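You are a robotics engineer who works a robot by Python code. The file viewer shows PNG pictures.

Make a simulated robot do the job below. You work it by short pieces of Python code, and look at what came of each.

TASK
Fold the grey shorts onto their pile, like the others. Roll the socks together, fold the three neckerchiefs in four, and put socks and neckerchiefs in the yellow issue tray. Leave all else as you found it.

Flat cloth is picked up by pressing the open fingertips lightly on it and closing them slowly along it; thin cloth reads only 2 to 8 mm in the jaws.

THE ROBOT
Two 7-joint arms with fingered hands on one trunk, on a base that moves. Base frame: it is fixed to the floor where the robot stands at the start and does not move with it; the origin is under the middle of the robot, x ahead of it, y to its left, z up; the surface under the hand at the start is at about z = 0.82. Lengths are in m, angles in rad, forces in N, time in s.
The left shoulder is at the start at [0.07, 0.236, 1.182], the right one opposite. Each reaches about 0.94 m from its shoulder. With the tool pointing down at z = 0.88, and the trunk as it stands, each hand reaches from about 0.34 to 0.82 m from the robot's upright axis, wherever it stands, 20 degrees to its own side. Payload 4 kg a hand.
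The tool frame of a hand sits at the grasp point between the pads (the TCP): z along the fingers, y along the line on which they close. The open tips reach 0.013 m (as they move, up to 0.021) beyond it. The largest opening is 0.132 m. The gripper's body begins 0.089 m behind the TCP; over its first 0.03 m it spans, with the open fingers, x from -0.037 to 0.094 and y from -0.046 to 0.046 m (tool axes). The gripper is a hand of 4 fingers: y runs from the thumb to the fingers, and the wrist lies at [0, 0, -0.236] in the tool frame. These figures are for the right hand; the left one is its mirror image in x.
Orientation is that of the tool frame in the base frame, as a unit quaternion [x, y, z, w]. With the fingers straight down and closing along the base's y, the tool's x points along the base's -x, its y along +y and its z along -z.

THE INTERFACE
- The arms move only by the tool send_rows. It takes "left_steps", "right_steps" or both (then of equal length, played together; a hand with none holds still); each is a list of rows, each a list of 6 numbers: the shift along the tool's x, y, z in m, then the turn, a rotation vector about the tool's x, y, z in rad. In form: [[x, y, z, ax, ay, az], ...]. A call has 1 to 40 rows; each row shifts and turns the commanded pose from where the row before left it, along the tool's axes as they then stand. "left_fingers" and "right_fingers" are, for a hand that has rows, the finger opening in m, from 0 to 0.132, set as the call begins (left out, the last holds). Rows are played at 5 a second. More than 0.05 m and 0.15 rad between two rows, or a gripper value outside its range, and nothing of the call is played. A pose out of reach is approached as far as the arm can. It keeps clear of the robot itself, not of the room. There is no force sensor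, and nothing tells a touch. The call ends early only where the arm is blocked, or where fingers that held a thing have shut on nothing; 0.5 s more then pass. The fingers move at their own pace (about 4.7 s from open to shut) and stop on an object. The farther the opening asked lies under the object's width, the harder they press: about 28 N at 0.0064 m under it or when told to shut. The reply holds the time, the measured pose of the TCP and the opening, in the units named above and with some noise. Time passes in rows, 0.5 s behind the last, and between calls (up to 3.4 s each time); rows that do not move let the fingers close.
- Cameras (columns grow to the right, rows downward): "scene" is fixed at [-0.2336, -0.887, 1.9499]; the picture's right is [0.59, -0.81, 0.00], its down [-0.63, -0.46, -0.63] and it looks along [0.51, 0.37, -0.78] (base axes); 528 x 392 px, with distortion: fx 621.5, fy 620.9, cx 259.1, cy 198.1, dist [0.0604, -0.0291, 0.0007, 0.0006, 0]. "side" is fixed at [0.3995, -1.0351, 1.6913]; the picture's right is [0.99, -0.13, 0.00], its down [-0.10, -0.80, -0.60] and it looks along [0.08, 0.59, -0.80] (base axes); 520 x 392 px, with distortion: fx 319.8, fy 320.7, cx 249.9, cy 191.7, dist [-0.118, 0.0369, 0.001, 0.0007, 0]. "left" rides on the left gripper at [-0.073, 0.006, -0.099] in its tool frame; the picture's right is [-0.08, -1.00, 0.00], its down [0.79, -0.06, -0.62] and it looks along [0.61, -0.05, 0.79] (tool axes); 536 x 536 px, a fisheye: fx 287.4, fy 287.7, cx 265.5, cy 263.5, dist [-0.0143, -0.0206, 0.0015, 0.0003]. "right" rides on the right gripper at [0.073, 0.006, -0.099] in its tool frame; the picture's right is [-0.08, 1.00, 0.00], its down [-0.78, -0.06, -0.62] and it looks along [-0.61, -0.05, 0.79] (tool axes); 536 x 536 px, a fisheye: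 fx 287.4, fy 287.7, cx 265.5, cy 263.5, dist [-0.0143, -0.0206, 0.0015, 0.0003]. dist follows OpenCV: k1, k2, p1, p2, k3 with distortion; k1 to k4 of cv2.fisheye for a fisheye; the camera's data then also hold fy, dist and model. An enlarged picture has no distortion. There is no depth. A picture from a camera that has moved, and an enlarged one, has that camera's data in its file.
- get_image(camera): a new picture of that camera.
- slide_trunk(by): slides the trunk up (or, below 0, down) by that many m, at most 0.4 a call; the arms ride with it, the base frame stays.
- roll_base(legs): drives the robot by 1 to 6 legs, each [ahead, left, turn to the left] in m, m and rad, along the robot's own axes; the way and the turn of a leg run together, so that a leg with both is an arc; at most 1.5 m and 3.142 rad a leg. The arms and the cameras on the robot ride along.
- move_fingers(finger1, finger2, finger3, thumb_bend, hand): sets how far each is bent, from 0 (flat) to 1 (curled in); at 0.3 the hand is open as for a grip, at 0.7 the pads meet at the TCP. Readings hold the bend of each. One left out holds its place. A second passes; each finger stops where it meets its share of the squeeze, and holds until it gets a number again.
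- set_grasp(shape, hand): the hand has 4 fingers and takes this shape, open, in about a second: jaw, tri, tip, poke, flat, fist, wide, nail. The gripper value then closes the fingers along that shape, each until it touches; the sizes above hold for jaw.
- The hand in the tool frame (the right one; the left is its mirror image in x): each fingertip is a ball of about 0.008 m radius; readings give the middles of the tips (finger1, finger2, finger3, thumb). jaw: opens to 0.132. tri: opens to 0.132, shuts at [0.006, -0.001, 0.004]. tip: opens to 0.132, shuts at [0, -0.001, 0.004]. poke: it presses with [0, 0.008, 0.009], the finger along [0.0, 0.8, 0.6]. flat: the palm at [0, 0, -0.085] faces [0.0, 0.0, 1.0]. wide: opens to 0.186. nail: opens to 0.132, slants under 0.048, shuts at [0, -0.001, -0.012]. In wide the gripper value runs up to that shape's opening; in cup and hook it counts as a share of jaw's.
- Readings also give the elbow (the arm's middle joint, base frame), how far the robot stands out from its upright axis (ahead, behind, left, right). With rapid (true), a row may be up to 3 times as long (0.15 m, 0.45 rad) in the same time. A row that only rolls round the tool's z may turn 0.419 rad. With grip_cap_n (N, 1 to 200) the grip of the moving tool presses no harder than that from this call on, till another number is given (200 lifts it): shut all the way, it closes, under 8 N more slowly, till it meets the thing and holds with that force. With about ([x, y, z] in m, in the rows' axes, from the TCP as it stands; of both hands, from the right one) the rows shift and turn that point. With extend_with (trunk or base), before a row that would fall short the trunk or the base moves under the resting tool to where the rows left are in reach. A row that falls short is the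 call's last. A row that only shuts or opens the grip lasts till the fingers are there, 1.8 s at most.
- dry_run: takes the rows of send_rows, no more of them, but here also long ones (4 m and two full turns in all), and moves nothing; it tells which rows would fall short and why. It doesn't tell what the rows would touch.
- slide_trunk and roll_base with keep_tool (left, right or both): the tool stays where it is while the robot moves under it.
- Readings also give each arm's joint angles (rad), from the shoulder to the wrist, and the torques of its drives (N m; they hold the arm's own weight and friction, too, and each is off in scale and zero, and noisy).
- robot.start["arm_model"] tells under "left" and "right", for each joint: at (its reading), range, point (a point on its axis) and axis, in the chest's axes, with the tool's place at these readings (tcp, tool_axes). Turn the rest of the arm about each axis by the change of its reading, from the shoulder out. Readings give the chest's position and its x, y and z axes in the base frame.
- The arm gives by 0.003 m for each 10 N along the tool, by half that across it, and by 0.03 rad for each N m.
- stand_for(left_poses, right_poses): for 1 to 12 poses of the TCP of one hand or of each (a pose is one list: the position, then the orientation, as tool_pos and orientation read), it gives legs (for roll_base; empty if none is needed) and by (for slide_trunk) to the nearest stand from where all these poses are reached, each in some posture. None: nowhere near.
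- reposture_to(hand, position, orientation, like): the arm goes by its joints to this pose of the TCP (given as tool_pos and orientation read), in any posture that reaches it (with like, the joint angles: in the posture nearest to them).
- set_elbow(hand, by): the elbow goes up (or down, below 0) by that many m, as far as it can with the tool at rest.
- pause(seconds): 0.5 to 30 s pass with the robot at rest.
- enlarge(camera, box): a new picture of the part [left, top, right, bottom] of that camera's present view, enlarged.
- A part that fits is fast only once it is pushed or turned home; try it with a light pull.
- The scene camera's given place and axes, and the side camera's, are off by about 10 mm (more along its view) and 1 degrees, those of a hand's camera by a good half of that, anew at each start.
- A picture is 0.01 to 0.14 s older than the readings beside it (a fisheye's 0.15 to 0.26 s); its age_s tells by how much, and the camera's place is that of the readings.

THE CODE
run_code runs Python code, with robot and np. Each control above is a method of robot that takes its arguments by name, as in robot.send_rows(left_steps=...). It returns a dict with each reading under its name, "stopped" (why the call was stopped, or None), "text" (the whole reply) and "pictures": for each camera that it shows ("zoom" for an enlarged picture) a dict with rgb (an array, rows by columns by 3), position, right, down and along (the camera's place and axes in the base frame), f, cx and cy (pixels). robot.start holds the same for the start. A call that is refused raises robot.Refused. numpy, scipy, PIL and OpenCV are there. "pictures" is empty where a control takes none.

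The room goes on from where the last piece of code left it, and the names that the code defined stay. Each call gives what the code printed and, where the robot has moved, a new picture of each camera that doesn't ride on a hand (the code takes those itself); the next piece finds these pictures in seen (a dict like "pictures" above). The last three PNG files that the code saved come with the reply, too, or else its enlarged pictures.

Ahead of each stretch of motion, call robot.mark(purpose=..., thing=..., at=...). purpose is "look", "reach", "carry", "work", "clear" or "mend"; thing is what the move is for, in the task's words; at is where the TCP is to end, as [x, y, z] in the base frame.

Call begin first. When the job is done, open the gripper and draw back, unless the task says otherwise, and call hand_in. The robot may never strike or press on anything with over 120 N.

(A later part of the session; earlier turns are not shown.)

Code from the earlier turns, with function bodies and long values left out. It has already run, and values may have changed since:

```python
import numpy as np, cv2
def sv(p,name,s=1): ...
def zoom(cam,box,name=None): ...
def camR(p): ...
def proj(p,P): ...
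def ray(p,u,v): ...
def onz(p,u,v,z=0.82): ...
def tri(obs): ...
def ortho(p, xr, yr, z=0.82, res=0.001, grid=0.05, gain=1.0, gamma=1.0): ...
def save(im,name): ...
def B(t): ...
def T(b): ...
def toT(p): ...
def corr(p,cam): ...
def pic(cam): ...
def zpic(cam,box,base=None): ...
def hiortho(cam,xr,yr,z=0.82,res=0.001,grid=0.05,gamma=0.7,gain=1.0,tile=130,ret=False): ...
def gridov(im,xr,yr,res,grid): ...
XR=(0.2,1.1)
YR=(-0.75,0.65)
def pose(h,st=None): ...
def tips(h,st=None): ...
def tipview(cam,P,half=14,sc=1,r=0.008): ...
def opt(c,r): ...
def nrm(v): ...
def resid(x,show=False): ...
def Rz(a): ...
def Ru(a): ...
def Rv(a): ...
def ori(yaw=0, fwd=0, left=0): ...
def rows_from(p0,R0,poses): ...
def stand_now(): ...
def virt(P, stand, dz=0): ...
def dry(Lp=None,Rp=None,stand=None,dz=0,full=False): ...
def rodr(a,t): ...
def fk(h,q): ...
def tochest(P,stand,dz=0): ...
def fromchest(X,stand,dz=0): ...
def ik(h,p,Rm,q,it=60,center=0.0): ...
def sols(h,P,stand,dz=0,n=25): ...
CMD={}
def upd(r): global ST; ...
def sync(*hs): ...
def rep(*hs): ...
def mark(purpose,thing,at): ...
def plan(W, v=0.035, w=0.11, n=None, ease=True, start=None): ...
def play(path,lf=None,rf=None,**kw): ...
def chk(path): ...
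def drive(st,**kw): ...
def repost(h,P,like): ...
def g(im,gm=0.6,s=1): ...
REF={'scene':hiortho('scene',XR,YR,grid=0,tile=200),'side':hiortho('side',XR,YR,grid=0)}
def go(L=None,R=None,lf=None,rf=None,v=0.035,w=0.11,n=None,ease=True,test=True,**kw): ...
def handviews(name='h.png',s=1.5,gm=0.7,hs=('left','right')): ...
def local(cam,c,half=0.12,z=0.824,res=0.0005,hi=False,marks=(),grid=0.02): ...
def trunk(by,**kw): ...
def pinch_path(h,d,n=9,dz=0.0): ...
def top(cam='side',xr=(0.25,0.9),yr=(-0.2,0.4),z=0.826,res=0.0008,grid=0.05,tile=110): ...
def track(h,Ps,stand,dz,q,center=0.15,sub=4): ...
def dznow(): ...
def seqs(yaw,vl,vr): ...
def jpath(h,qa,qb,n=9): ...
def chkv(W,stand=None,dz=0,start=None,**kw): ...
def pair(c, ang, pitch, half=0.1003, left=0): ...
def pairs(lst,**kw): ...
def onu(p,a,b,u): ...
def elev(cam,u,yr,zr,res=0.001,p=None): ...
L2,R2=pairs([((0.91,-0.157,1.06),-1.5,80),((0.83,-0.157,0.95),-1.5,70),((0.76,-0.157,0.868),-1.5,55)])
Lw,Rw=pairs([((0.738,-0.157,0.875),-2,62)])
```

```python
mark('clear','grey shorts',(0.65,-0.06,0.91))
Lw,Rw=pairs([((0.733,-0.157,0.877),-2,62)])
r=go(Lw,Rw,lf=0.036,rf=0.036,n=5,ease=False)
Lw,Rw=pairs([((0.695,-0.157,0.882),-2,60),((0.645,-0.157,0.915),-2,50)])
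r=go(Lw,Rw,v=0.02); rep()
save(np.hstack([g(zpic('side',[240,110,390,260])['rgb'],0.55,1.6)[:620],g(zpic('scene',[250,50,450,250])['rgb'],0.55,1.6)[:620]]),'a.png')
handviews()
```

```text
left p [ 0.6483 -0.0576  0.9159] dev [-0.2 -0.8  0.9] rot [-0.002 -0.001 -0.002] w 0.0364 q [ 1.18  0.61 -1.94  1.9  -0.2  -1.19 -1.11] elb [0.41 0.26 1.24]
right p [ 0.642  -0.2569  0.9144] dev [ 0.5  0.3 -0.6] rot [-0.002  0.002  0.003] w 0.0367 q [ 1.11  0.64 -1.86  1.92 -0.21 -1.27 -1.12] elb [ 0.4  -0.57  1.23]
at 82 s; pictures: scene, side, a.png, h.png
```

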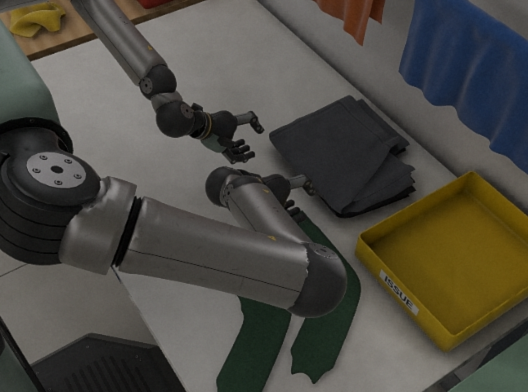

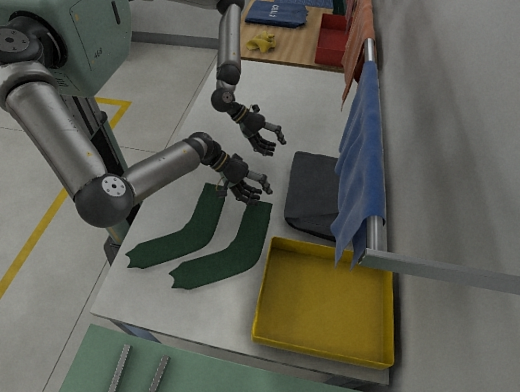

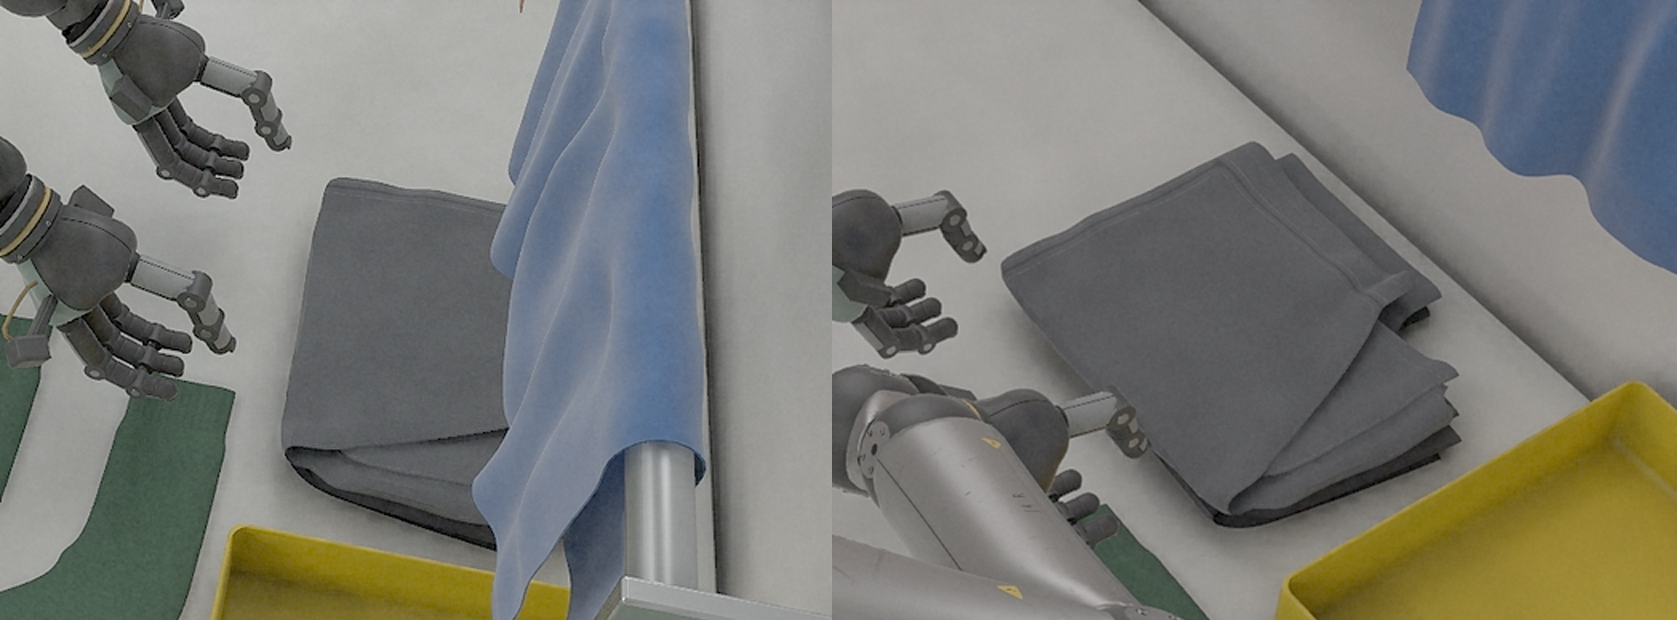

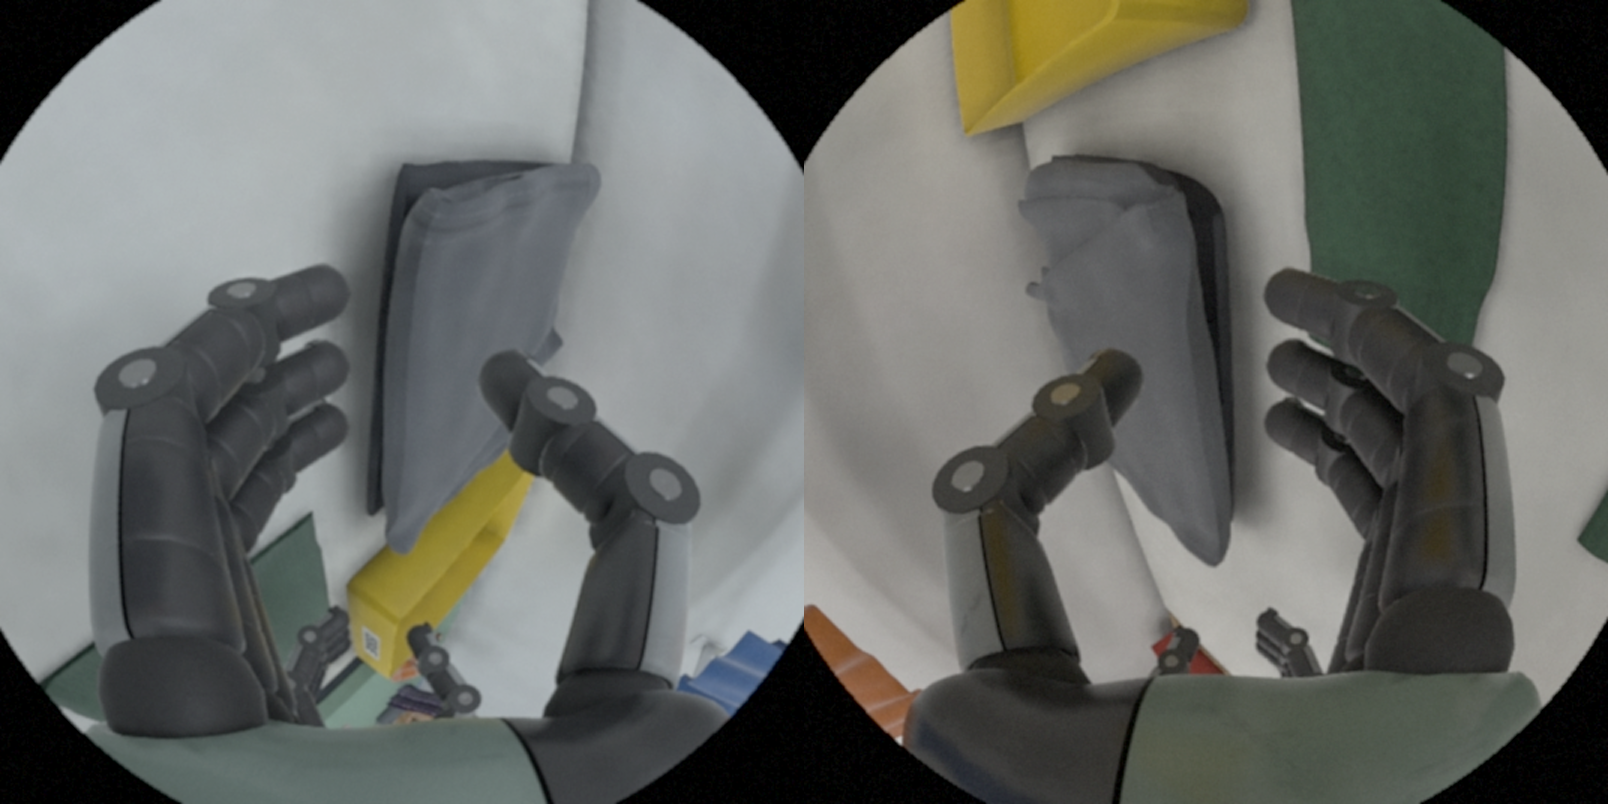

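```python
im=REF['side'].astype(int); m=((im[...,1]-im[...,0]>12)&(im[...,1]<125)).astype(np.uint8)
m=cv2.morphologyEx(m,cv2.MORPH_OPEN,np.ones((3,3)))
n,lab,stt,cen=cv2.connectedComponentsWithStats(m)
ids=[i for i in range(1,n) if 20000<stt[i,4]<50000]; ids.sort(key=lambda i:cen[i][1]); print([(stt[i],cen[i]) for i in ids])
def cont(i):
    c=max(cv2.findContours((lab==i).astype(np.uint8),cv2.RETR_EXTERNAL,cv2.CHAIN_APPROX_NONE)[0],key=len)[:,0]
    return np.stack([1.1-c[:,1]*0.001,0.65-c[:,0]*0.001],1)
CA,CB=cont(ids[0]),cont(ids[1])
from scipy.spatial import cKDTree
tr=cKDTree(CB); cA=CA.mean(0)
def f(x): return tr.query((CA-cA)@Rz(x[2])[:2,:2].T+cA+x[:2])[0]
from scipy.optimize import minimize
sol=minimize(lambda x:(f([x[0]/1000,x[1]/1000,x[2]] if False else np.array([x[0]/1000,x[1]/1000,x[2]]))**2).mean()*1e6,[-157,27,0],method='Nelder-Mead'); XAB=np.array([sol.x[0]/1000,sol.x[1]/1000,sol.x[2]]); print(XAB,sol.fun**.5,cA)
def AB(p): return np.r_[(np.asarray(p[:2])-cA)@Rz(XAB[2])[:2,:2].T+cA+XAB[:2],p[2]]
o=gridov(REF['side'].copy(),XR,YR,0.001,0.05)[380:880,800:1320]
o=cv2.resize(o,None,fx=2,fy=2)
for gx in np.arange(0.25,0.71,0.05): cv2.putText(o,'%.2f'%gx,(2,int((0.72-gx)*2000)-2),0,0.5,(255,0,0),1)
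for gy in np.arange(-0.65,-0.16,0.05): cv2.putText(o,'%.2f'%gy,(int((-0.15-gy)*2000)+2,14),0,0.5,(255,0,0),1)
save(o,'a.png')
save(g(zpic('scene',[330,90,430,200])['rgb'],0.5,2),'b.png')
```

```text
[(array([    0,    66,   867,    78, 46714], dtype=int32), array([445.5087,  99.8399])), (array([  876,   427,   349,   249, 35541], dtype=int32), array([1064.1076,  517.724 ])), (array([  845,   586,   354,   241, 35591], dtype=int32), array([1033.4476,  672.8442]))]
[ -0.4446  -0.6171 -32.2773] 104.10677548670658 [0.9996 0.2089]
at 82 s; pictures: a.png, b.png
```

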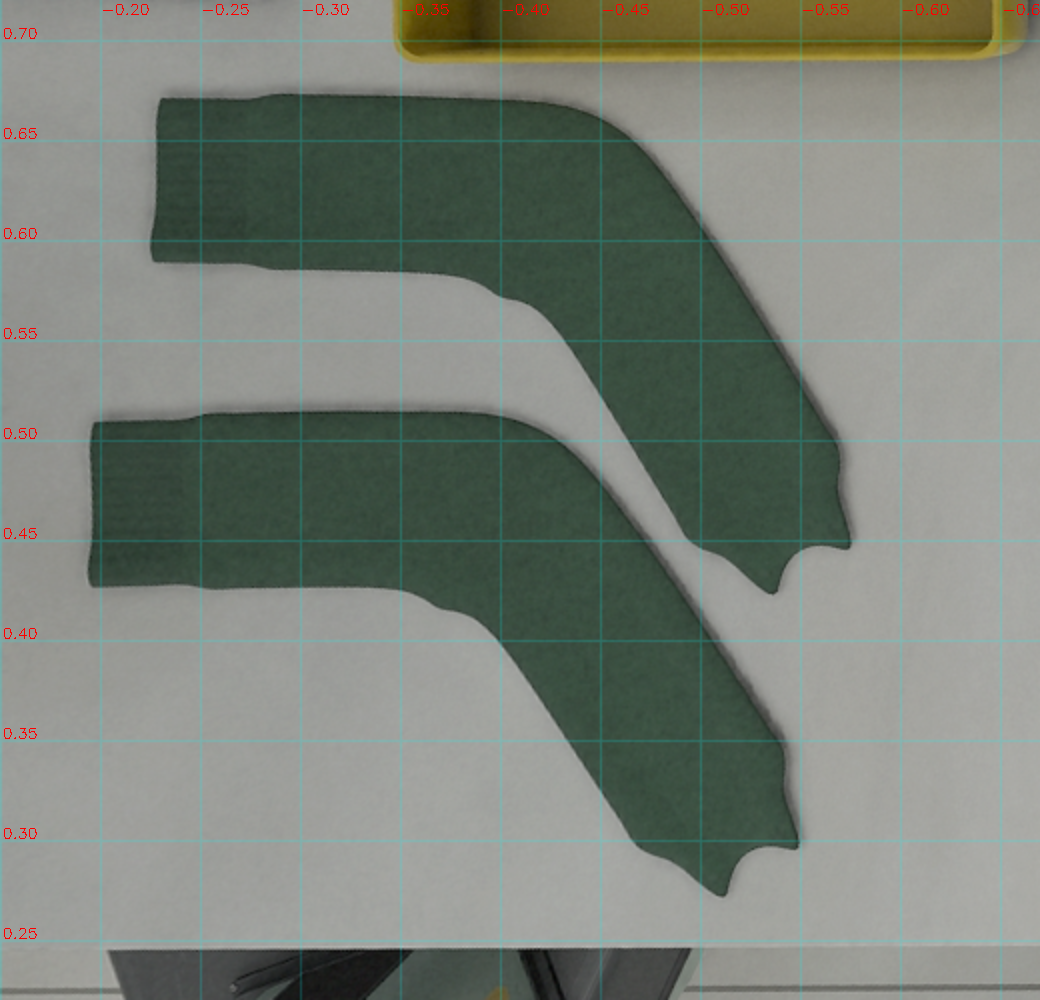

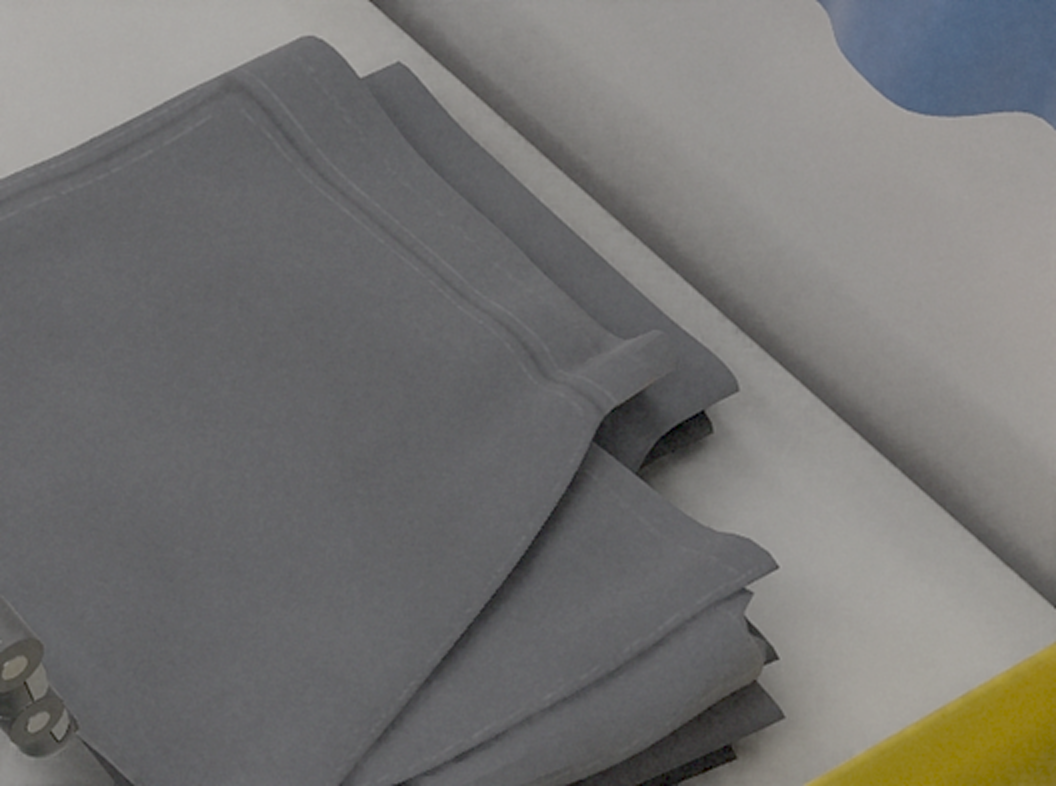

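```python
CA,CB=cont(ids[1]),cont(ids[2]); tr=cKDTree(CB); cA=CA.mean(0)
sol=minimize(lambda x:(f(np.array([x[0]/1000,x[1]/1000,x[2]]))**2).mean()*1e6,[-157,27,1],method='Nelder-Mead'); XAB=np.array([sol.x[0]/1000,sol.x[1]/1000,sol.x[2]]); print(XAB,sol.fun**.5,cA)
dF=np.array([0.843,0.537,0]); YT=122.5
GC=np.array([0.63,-0.265,0.8335]); GT=np.array([0.4736,-0.532,0.8355])
up=lambda p,z:np.r_[np.asarray(p,float)[:2],z]
mark('reach','socks',GC)
Lw=[((0.635,-0.16,0.915),ori(45,22)),(up(GC,0.875),ori(0)),(up(GC,0.855),ori(0))]
Rw=[((0.55,-0.41,0.92),ori(105,22)),(up(GT,0.875),ori(YT)),(up(GT,0.855),ori(YT))]
GC2=GC+[0,-0.018,0]; GT2=GT+0.018*dF
L2=[(GC,ori(0)),(up(GC2,0.91),ori(0)),(up(AB(GC2),0.84),ori(1.5))]; R2=[(GT,ori(YT)),(up(GT2,0.91),ori(YT)),(up(AB(GT2),0.84),ori(YT+1.5))]
print(chk(plan({'left':Lw+L2,'right':Rw+R2})))
```

```text
[-0.1556  0.0301  1.8539] 0.6931043407306519 [ 0.5799 -0.4052]
['left hand would fall short: row 18, 19 (row 18: joint 2 at its end (1 is at the shoulder); short by 0.011 m and 0.017 rad; the last pose is in reach with the trunk moved by -0.35 m; with extend_with the robot looks for a place from which the rows are in reach)']
at 82 s; pictures: scene, side
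```

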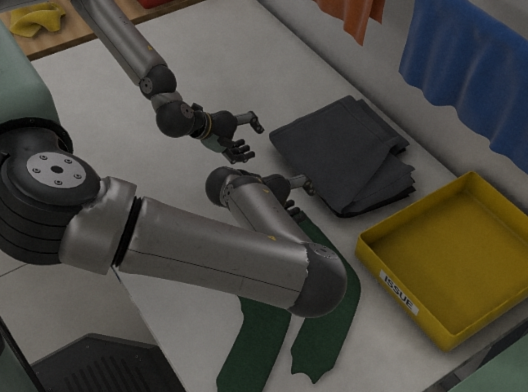

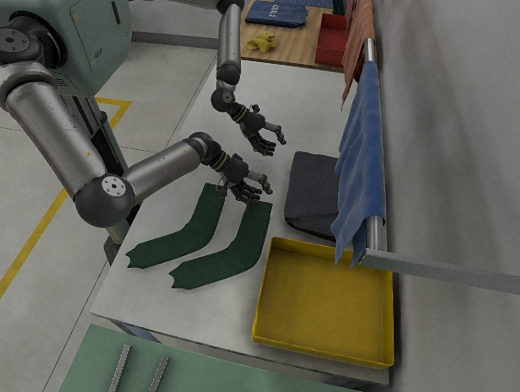

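```python
def rp(p,phi,pitch): return (np.asarray(p,float),Rz(phi)@ori(90,pitch))
def short(b): return [x[:150] for x in b]
Lall=Lw+L2
for st in((0.0,-0.28,0),(-0.05,-0.28,0),(0.0,-0.30,15),(-0.03,-0.22,-10)):
  for dz in(0,0.08):
    a=chkv({'left':Lw[1:]+L2,'right':Rw[1:]+R2},stand=st,dz=dz)
    park=((0.45,0.05,0.95),ori(0))
    Rr=[Rw[1],(up(AB(GT2),0.86),ori(YT)),rp((0.30,-0.515,0.84),34,30),rp((0.34,-0.485,0.865),34,-60),rp((0.35,-0.48,0.85),34,30),rp((0.39,-0.45,0.865),34,-60)]
    b=chkv({'left':[park]*len(Rr),'right':Rr},stand=st,dz=dz,v=0.05,w=0.148)
    Rr=[Rw[1],rp((0.46,-0.38,0.85),80,30),rp((0.47,-0.34,0.87),90,-60),rp((0.47,-0.26,0.85),90,30),rp((0.47,-0.22,0.87),90,-60)]
    c=chkv({'left':[((0.45,0.2,0.95),ori(0))]*len(Rr),'right':Rr},stand=st,dz=dz,v=0.05,w=0.148)
    print(st,dz,'\n  ',short(a),'\n  ',short(b),'\n  ',short(c))
```

```text
(0.0, -0.28, 0) 0 
   ['every row is in reach'] 
   ['right hand would fall short: row 19, 33, 34 (row 19: joint 3, 5 at its end (1 is at the shoulder); short by 0.002 m and 0.052 rad; no clear posture re'] 
   ['right hand would fall short: row 16, 17, 18, 19, 27, 28, 29, 30 (row 16: joint 2, 5 at its end (1 is at the shoulder); short by 0.005 m and 0.157 rad;']
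(0.0, -0.28, 0) 0.08 
   ['left hand would fall short: row 17, 18 (row 17: joint 3 at its end (1 is at the shoulder); short by 0.007 m and 0.017 rad; another posture of the arm '] 
   ['right hand would fall short: row 19, 20, 33, 34 (row 19: joint 3, 5 at its end (1 is at the shoulder); short by 0.004 m and 0.122 rad; no clear postur'] 
   ["right hand would fall short: row 16, 17, 18, 19, 27, 28, 29, 30 (row 16: the arm would meet the robot's body; short by 0.005 m and 0.209 rad; no clear"]
(-0.05, -0.28, 0) 0 
   ['left hand would fall short: row 17, 18 (row 17: joint 3 at its end (1 is at the shoulder); short by 0.016 m and 0.07 rad; another posture of the arm r'] 
   ['right hand would fall short: row 19, 20, 33, 34 (row 19: joint 3, 5 at its end (1 is at the shoulder); short by 0.005 m and 0.157 rad; no clear postur'] 
   ['right hand would fall short: row 15, 16, 17, 18, 26, 27, 28, 29 (row 15: joint 2, 5 at its end (1 is at the shoulder); short by 0.003 m and 0.07 rad; ']
(-0.05, -0.28, 0) 0.08 
   ['left hand would fall short: row 15, 16, 17, 18 (row 15: joint 3 at its end (1 is at the shoulder); short by 0.004 m and 0.035 rad; another posture of '] 
   ['right hand would fall short: row 19, 20, 32, 33, 34 (row 19: joint 3, 5 at its end (1 is at the shoulder); short by 0.006 m and 0.209 rad; the last po'] 
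   ['right hand would fall short: row 16, 17, 18, 26, 27, 28, 29 (row 16: joint 7 at its end (1 is at the shoulder); short by 0.007 m and 0.262 rad; no cle']
(0.0, -0.3, 15) 0 
   ['left hand would fall short: row 17, 18, 19, 20 (row 17: joint 2 at its end (1 is at the shoulder); short by 0.004 m and 0.07 rad; the last pose is in '] 
   ['right hand would fall short: row 33 (row 33: joint 3, 5 at its end (1 is at the shoulder); short by 0.004 m and 0.07 rad; another posture of the arm r'] 
   ['right hand would fall short: row 16, 17, 26, 27 (row 16: joint 3, 5 at its end (1 is at the shoulder); short by 0.01 m and 0.192 rad; no clear posture']
(0.0, -0.3, 15) 0.08 
   ['left hand would fall short: row 16, 17, 18, 19, 20 (row 16: joint 2 at its end (1 is at the shoulder); short by 0.005 m and 0.052 rad; the last pose i'] 
   ['right hand would fall short: row 33 (row 33: joint 3, 5 at its end (1 is at the shoulder); short by 0.006 m and 0.122 rad; another posture of the arm '] 
   ['right hand would fall short: row 15, 16, 17, 25, 26, 27 (row 15: joint 3, 5 at its end (1 is at the shoulder); short by 0.002 m and 0.052 rad; no clea']
(-0.03, -0.22, -10) 0 
   ['every row is in reach'] 
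   ['right hand would fall short: row 19, 20, 32, 33, 34 (row 19: joint 3, 5 at its end (1 is at the shoulder); short by 0.006 m and 0.209 rad; no clear po'] 
   ['right hand would fall short: row 18, 19, 20, 21, 30, 31, 32, 33, 34 (row 18: joint 2, 5 at its end (1 is at the shoulder); short by 0.008 m and 0.227 ']
(-0.03, -0.22, -10) 0.08 
   ['left hand would fall short: row 16, 17 (row 16: joint 3 at its end (1 is at the shoulder); short by 0.018 m and 0.035 rad; another posture of the arm '] 
   ['right hand would fall short: row 18, 19, 20, 32, 33, 34 (row 18: joint 3, 5 at its end (1 is at the shoulder); short by 0.004 m and 0.087 rad; no clea'] 
   ["right hand would fall short: row 17, 18, 19, 20, 21, 30, 31, 32, 33, 34 (row 17: the arm would meet the robot's body; short by 0.003 m and 0.105 rad; "]
at 82 s; pictures: scene, side
```

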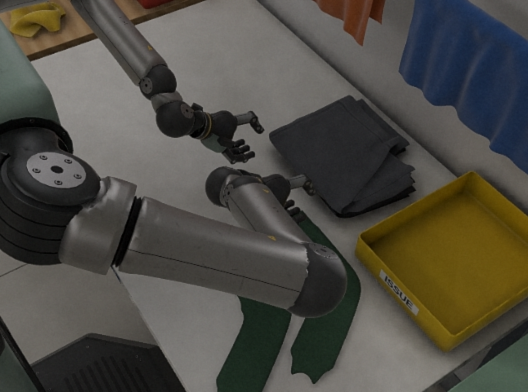

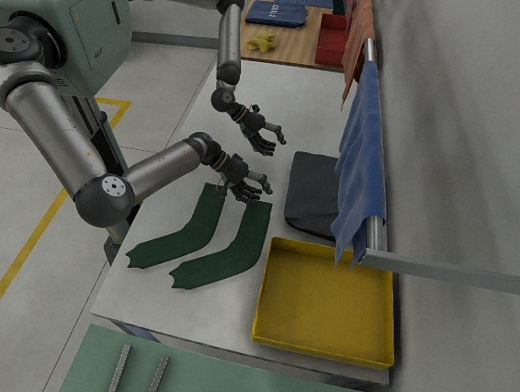

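```python
mark('reach','socks',GC)
r=drive((0.01,-0.28,0)); rep()
Lw=[((0.62,-0.24,0.895),ori(30,15)),(up(GC,0.857),ori(0))]
Rw=[((0.51,-0.49,0.895),ori(110,15)),(up(GT,0.857),ori(YT))]
r=go(Lw,Rw,lf=0.04,rf=0.04); rep()
save(np.hstack([local(h,pose(h)[0],marks=tips(h),half=0.1,res=0.0004) for h in('left','right')]),'a.png')
handviews()
```

```text
stand [ 0.0121 -0.2807  0.0319]
left p [ 0.5926 -0.1928  0.9155] dev [0. 0. 0.] rot [0. 0. 0.] w 0.0364 q [ 1.18  0.61 -1.94  1.9  -0.2  -1.19 -1.11] elb [0.36 0.13 1.24]
right p [ 0.5841 -0.3923  0.9148] dev [0. 0. 0.] rot [0. 0. 0.] w 0.0367 q [ 1.11  0.64 -1.87  1.92 -0.21 -1.27 -1.11] elb [ 0.34 -0.7   1.23]
left p [ 0.6305 -0.2639  0.8575] dev [0.5 1.1 0.5] rot [-0.002 -0.002  0.001] w 0.0398 q [ 1.33 -0.08 -1.88  0.68 -1.19  0.07 -2.33] elb [ 0.41 -0.1   1.27]
right p [ 0.4734 -0.5328  0.8567] dev [-0.2 -0.8 -0.3] rot [-0.001 -0.002  0.001] w 0.0401 q [ 1.09  0.83 -1.52  1.74 -1.31 -0.37 -1.29] elb [ 0.31 -0.75  1.25]
at 89 s; pictures: scene, side, a.png, h.png
```

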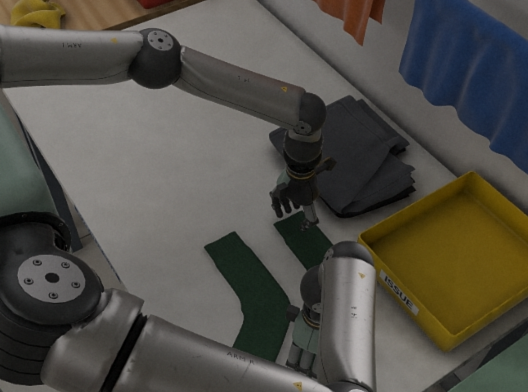

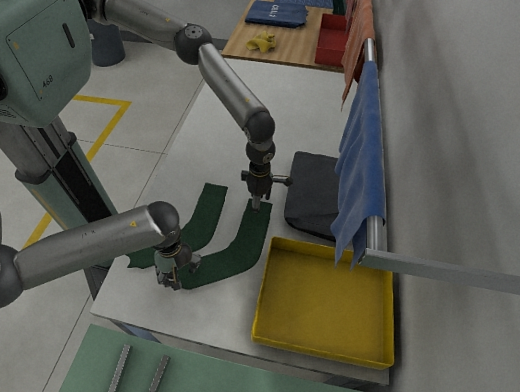

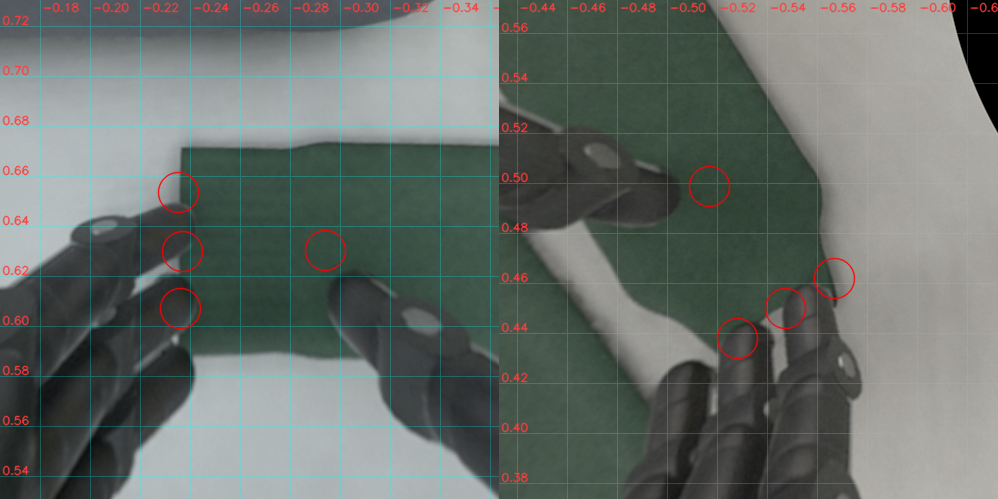

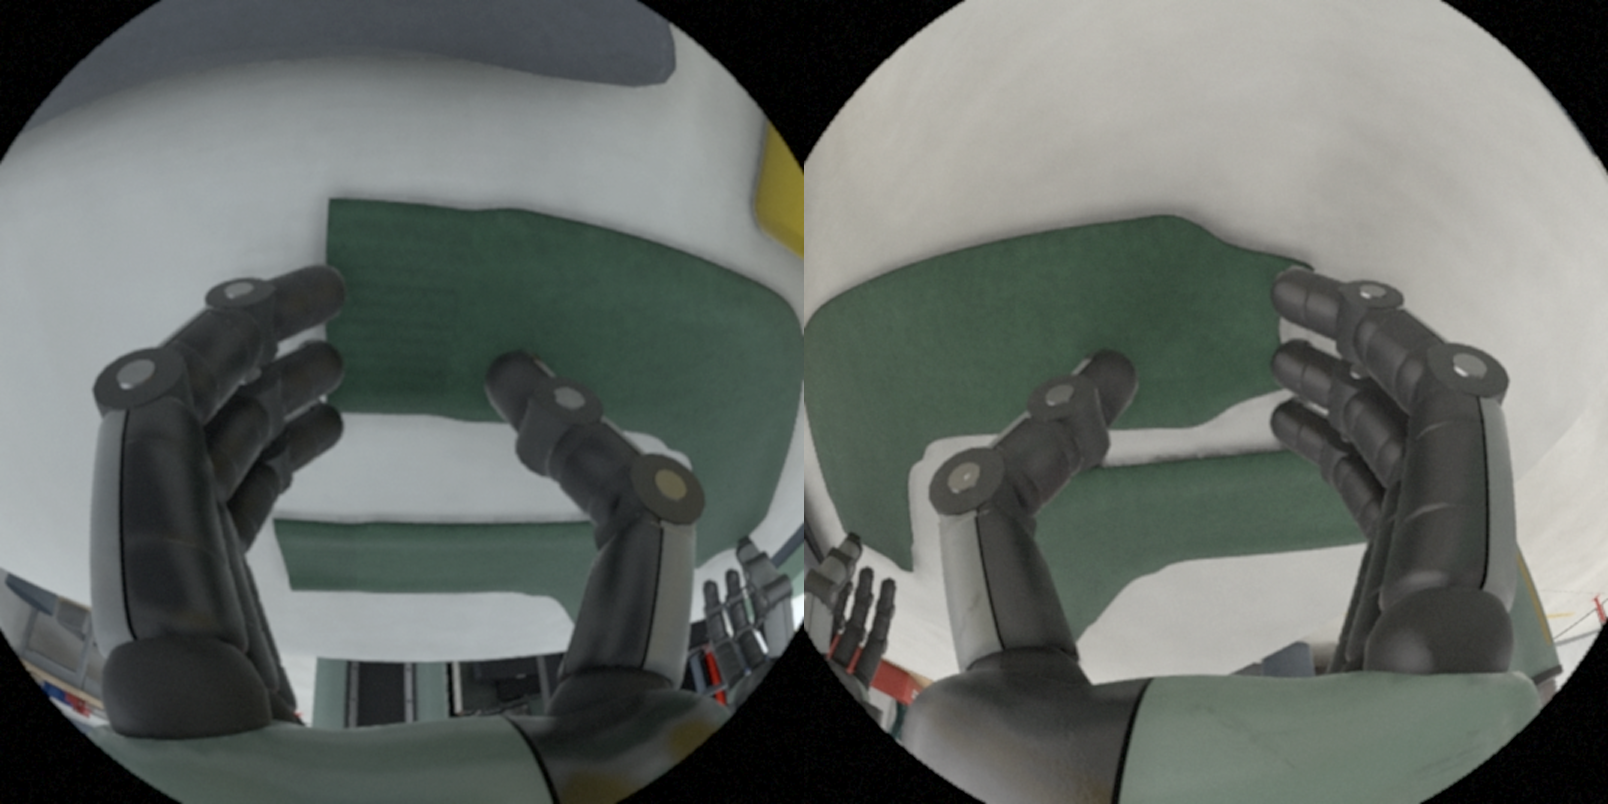

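```python
GC=np.array([0.63,-0.274,0.8335]); GT=np.array([0.4736,-0.530,0.835])+0.008*dF
r=go([(up(GC,0.845),ori(0)),(GC,ori(0))],[(up(GT,0.846),ori(YT)),(GT,ori(YT))],v=0.012); rep()
r=play({'left':pinch_path('left',(0,-0.016,0),n=7),'right':pinch_path('right',0.016*dF,n=7)},lf=0.0,rf=0.0); rep()
handviews()
```

```text
left p [ 0.6303 -0.2728  0.8353] dev [0.3 1.2 1.8] rot [-0.002 -0.002  0.001] w 0.04 q [ 1.28 -0.18 -1.95  0.49 -1.16  0.13 -2.38] elb [ 0.4  -0.14  1.26]
right p [ 0.4802 -0.5265  0.8375] dev [-0.1 -0.8  2.5] rot [-0.001 -0.002  0.001] w 0.0405 q [ 1.06  0.78 -1.54  1.67 -1.26 -0.38 -1.33] elb [ 0.32 -0.74  1.24]
left p [ 0.6315 -0.2906  0.8362] dev [ 1.5 -0.6  2.7] rot [-0.004 -0.003  0.001] w 0.0 q [ 1.28 -0.27 -2.11  0.39 -1.11  0.29 -2.33] elb [ 0.39 -0.17  1.26]
right p [ 0.4942 -0.5177  0.8382] dev [ 0.3 -0.6  3.2] rot [ 0.001 -0.004  0.001] w 0.0002 q [ 1.08  0.74 -1.53  1.62 -1.27 -0.37 -1.34] elb [ 0.33 -0.73  1.24]
at 94 s; pictures: scene, side, h.png
```

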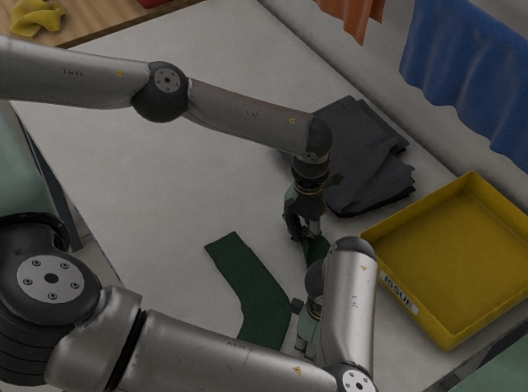

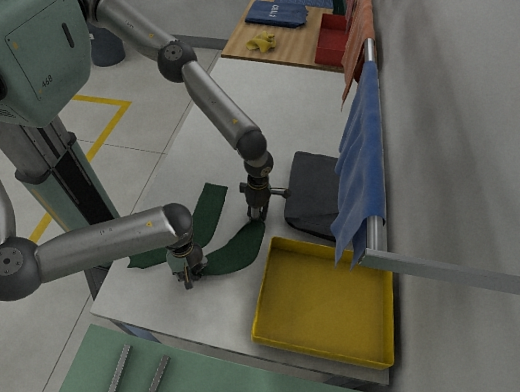

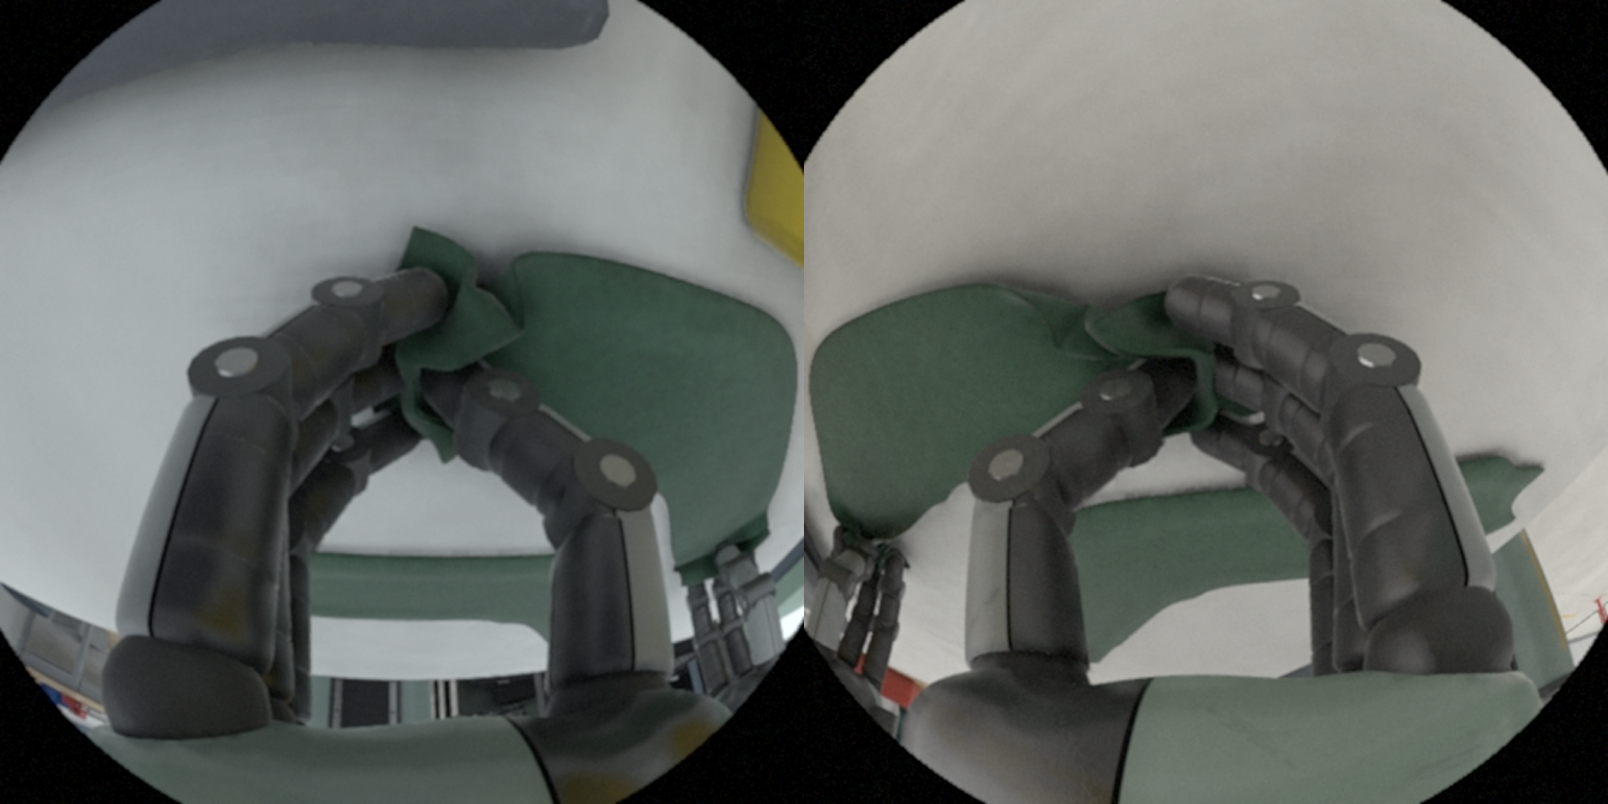

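```python
a0,b0=CMD['left'][0],CMD['right'][0]; a1,b1=AB(a0),AB(b0); nin=np.array([-0.86,0.51,0])
mark('carry','socks',up(a1,0.843))
def cpath(p0,p1,y): return [(up(p0+0.02*nin,0.885),ori(y)),(up((p0+p1)/2,0.91),ori(y+1)),(up(p1-0.022*nin,0.895),ori(y+1.8)),(up(p1,0.844),ori(y+1.8))]
r=go(cpath(a0,a1,0),cpath(b0,b1,YT),v=0.022); rep()
handviews()
def socktop(cam='side',z=0.826,xr=(0.22,0.66),yr=(-0.62,-0.12),res=0.0006): return hiortho(cam,xr,yr,z=z,res=res,grid=0.05,tile=90)
save(np.hstack([socktop('side'),socktop('scene')]),'a.png')
```

```text
left p [ 0.4717 -0.2571  0.8439] dev [ 1.   1.2 -0.1] rot [-0.004 -0.001  0.002] w 0.0 q [ 1.32  0.21 -1.9   1.53 -1.17 -0.23 -1.79] elb [ 0.41 -0.    1.27]
right p [ 0.3419 -0.4896  0.844 ] dev [-0.1  0.1  0. ] rot [-0.001  0.003 -0.002] w 0.0 q [ 1.22  0.82 -1.94  2.12 -1.14 -0.52 -0.94] elb [ 0.32 -0.75  1.27]
at 97 s; pictures: scene, side, h.png, a.png
```

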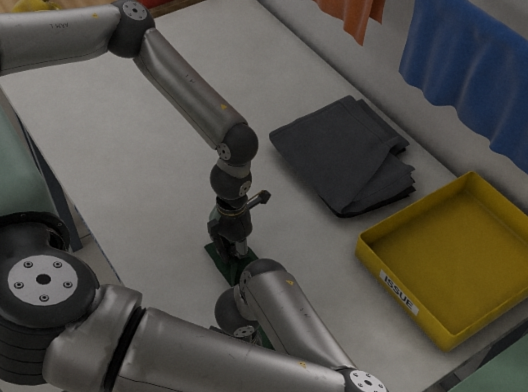

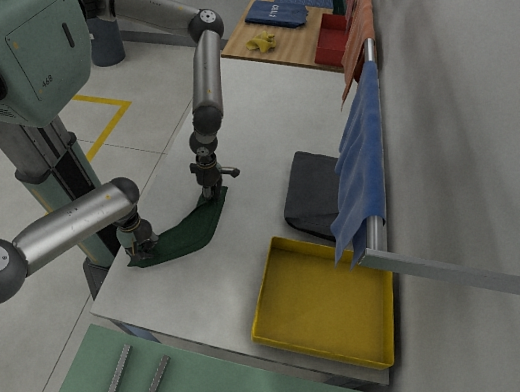

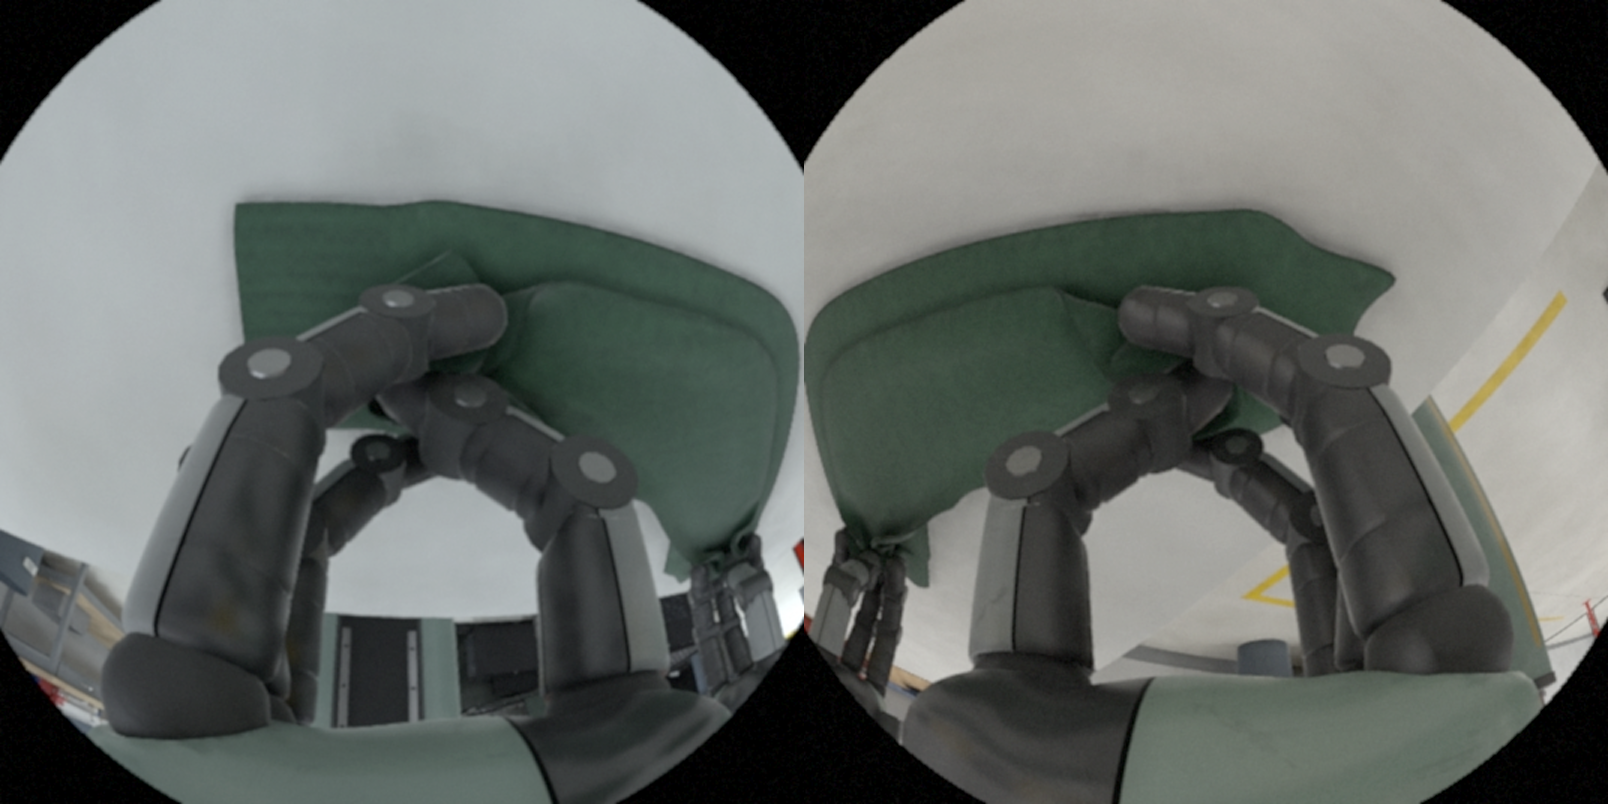

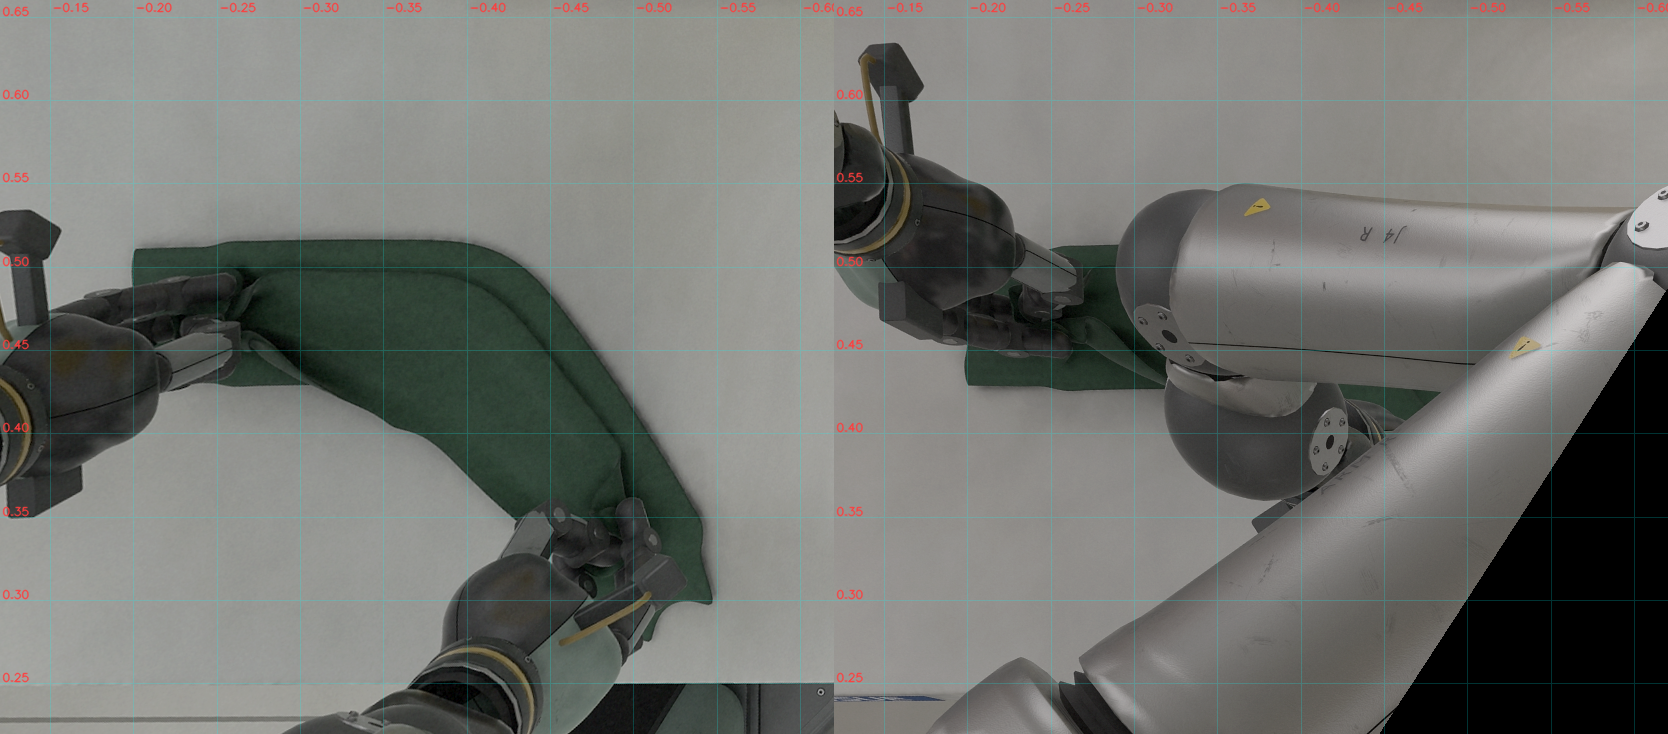

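```python
dB=np.array([np.cos(np.radians(34.3)),np.sin(np.radians(34.3)),0])
a,b=CMD['left'],CMD['right']
mark('clear','socks',up(a[0],0.88))
r=go([(up(a[0]+[0.004,0.018,0],0.8425),a[1])],[(up(b[0]-0.018*dB-0.004*nin,0.8435),b[1])],lf=0.042,rf=0.042,n=9,ease=False); rep()
handviews()
```

```text
left p [ 0.4748 -0.2392  0.8419] dev [ 0.1  1.1 -0.6] rot [-0.004 -0.001  0.002] w 0.0418 q [ 1.32  0.26 -1.91  1.55 -1.16 -0.23 -1.82] elb [0.41 0.01 1.27]
right p [ 0.3305 -0.5011  0.8428] dev [-0.   0.8 -0.7] rot [-0.001  0.003 -0.002] w 0.0428 q [ 1.21  0.86 -1.95  2.15 -1.12 -0.55 -0.96] elb [ 0.31 -0.76  1.27]
at 100 s; pictures: scene, side, h.png
```

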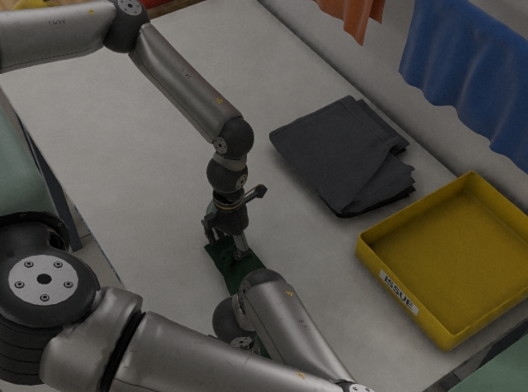

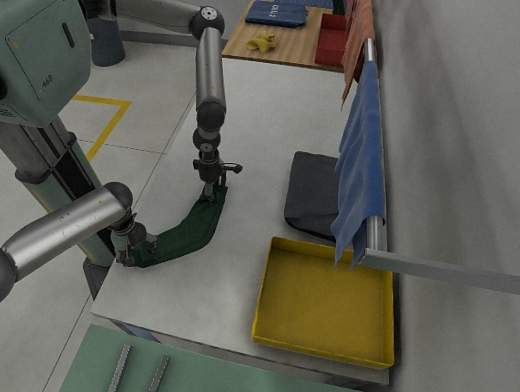

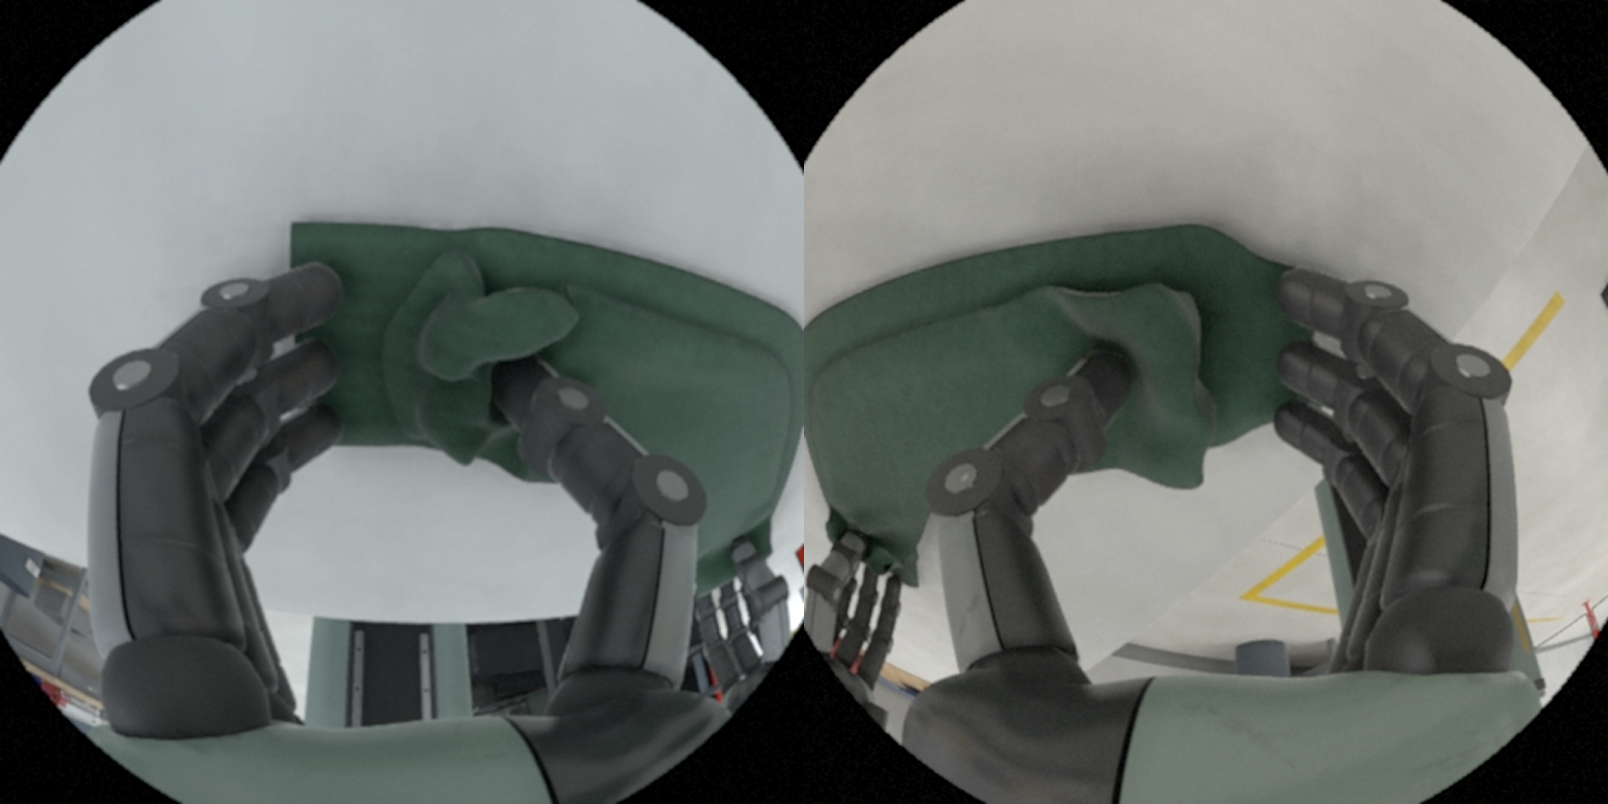

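```python
def hz(h,box): return zpic(h,box,robot.get_image(camera=h)['pictures'][h])
save(np.hstack([g(hz('left',[180,130,420,370])['rgb'],0.5,1.5),g(hz('right',[110,120,350,360])['rgb'],0.5,1.5)]),'a.png')
save(np.hstack([g(zpic('side',[185,170,245,215])['rgb'],0.5,1.6)[:620],g(zpic('scene',[195,215,275,285])['rgb'],0.45,1.6)[:620]]),'b.png')
```

```text
at 100 s; pictures: a.png, b.png
```

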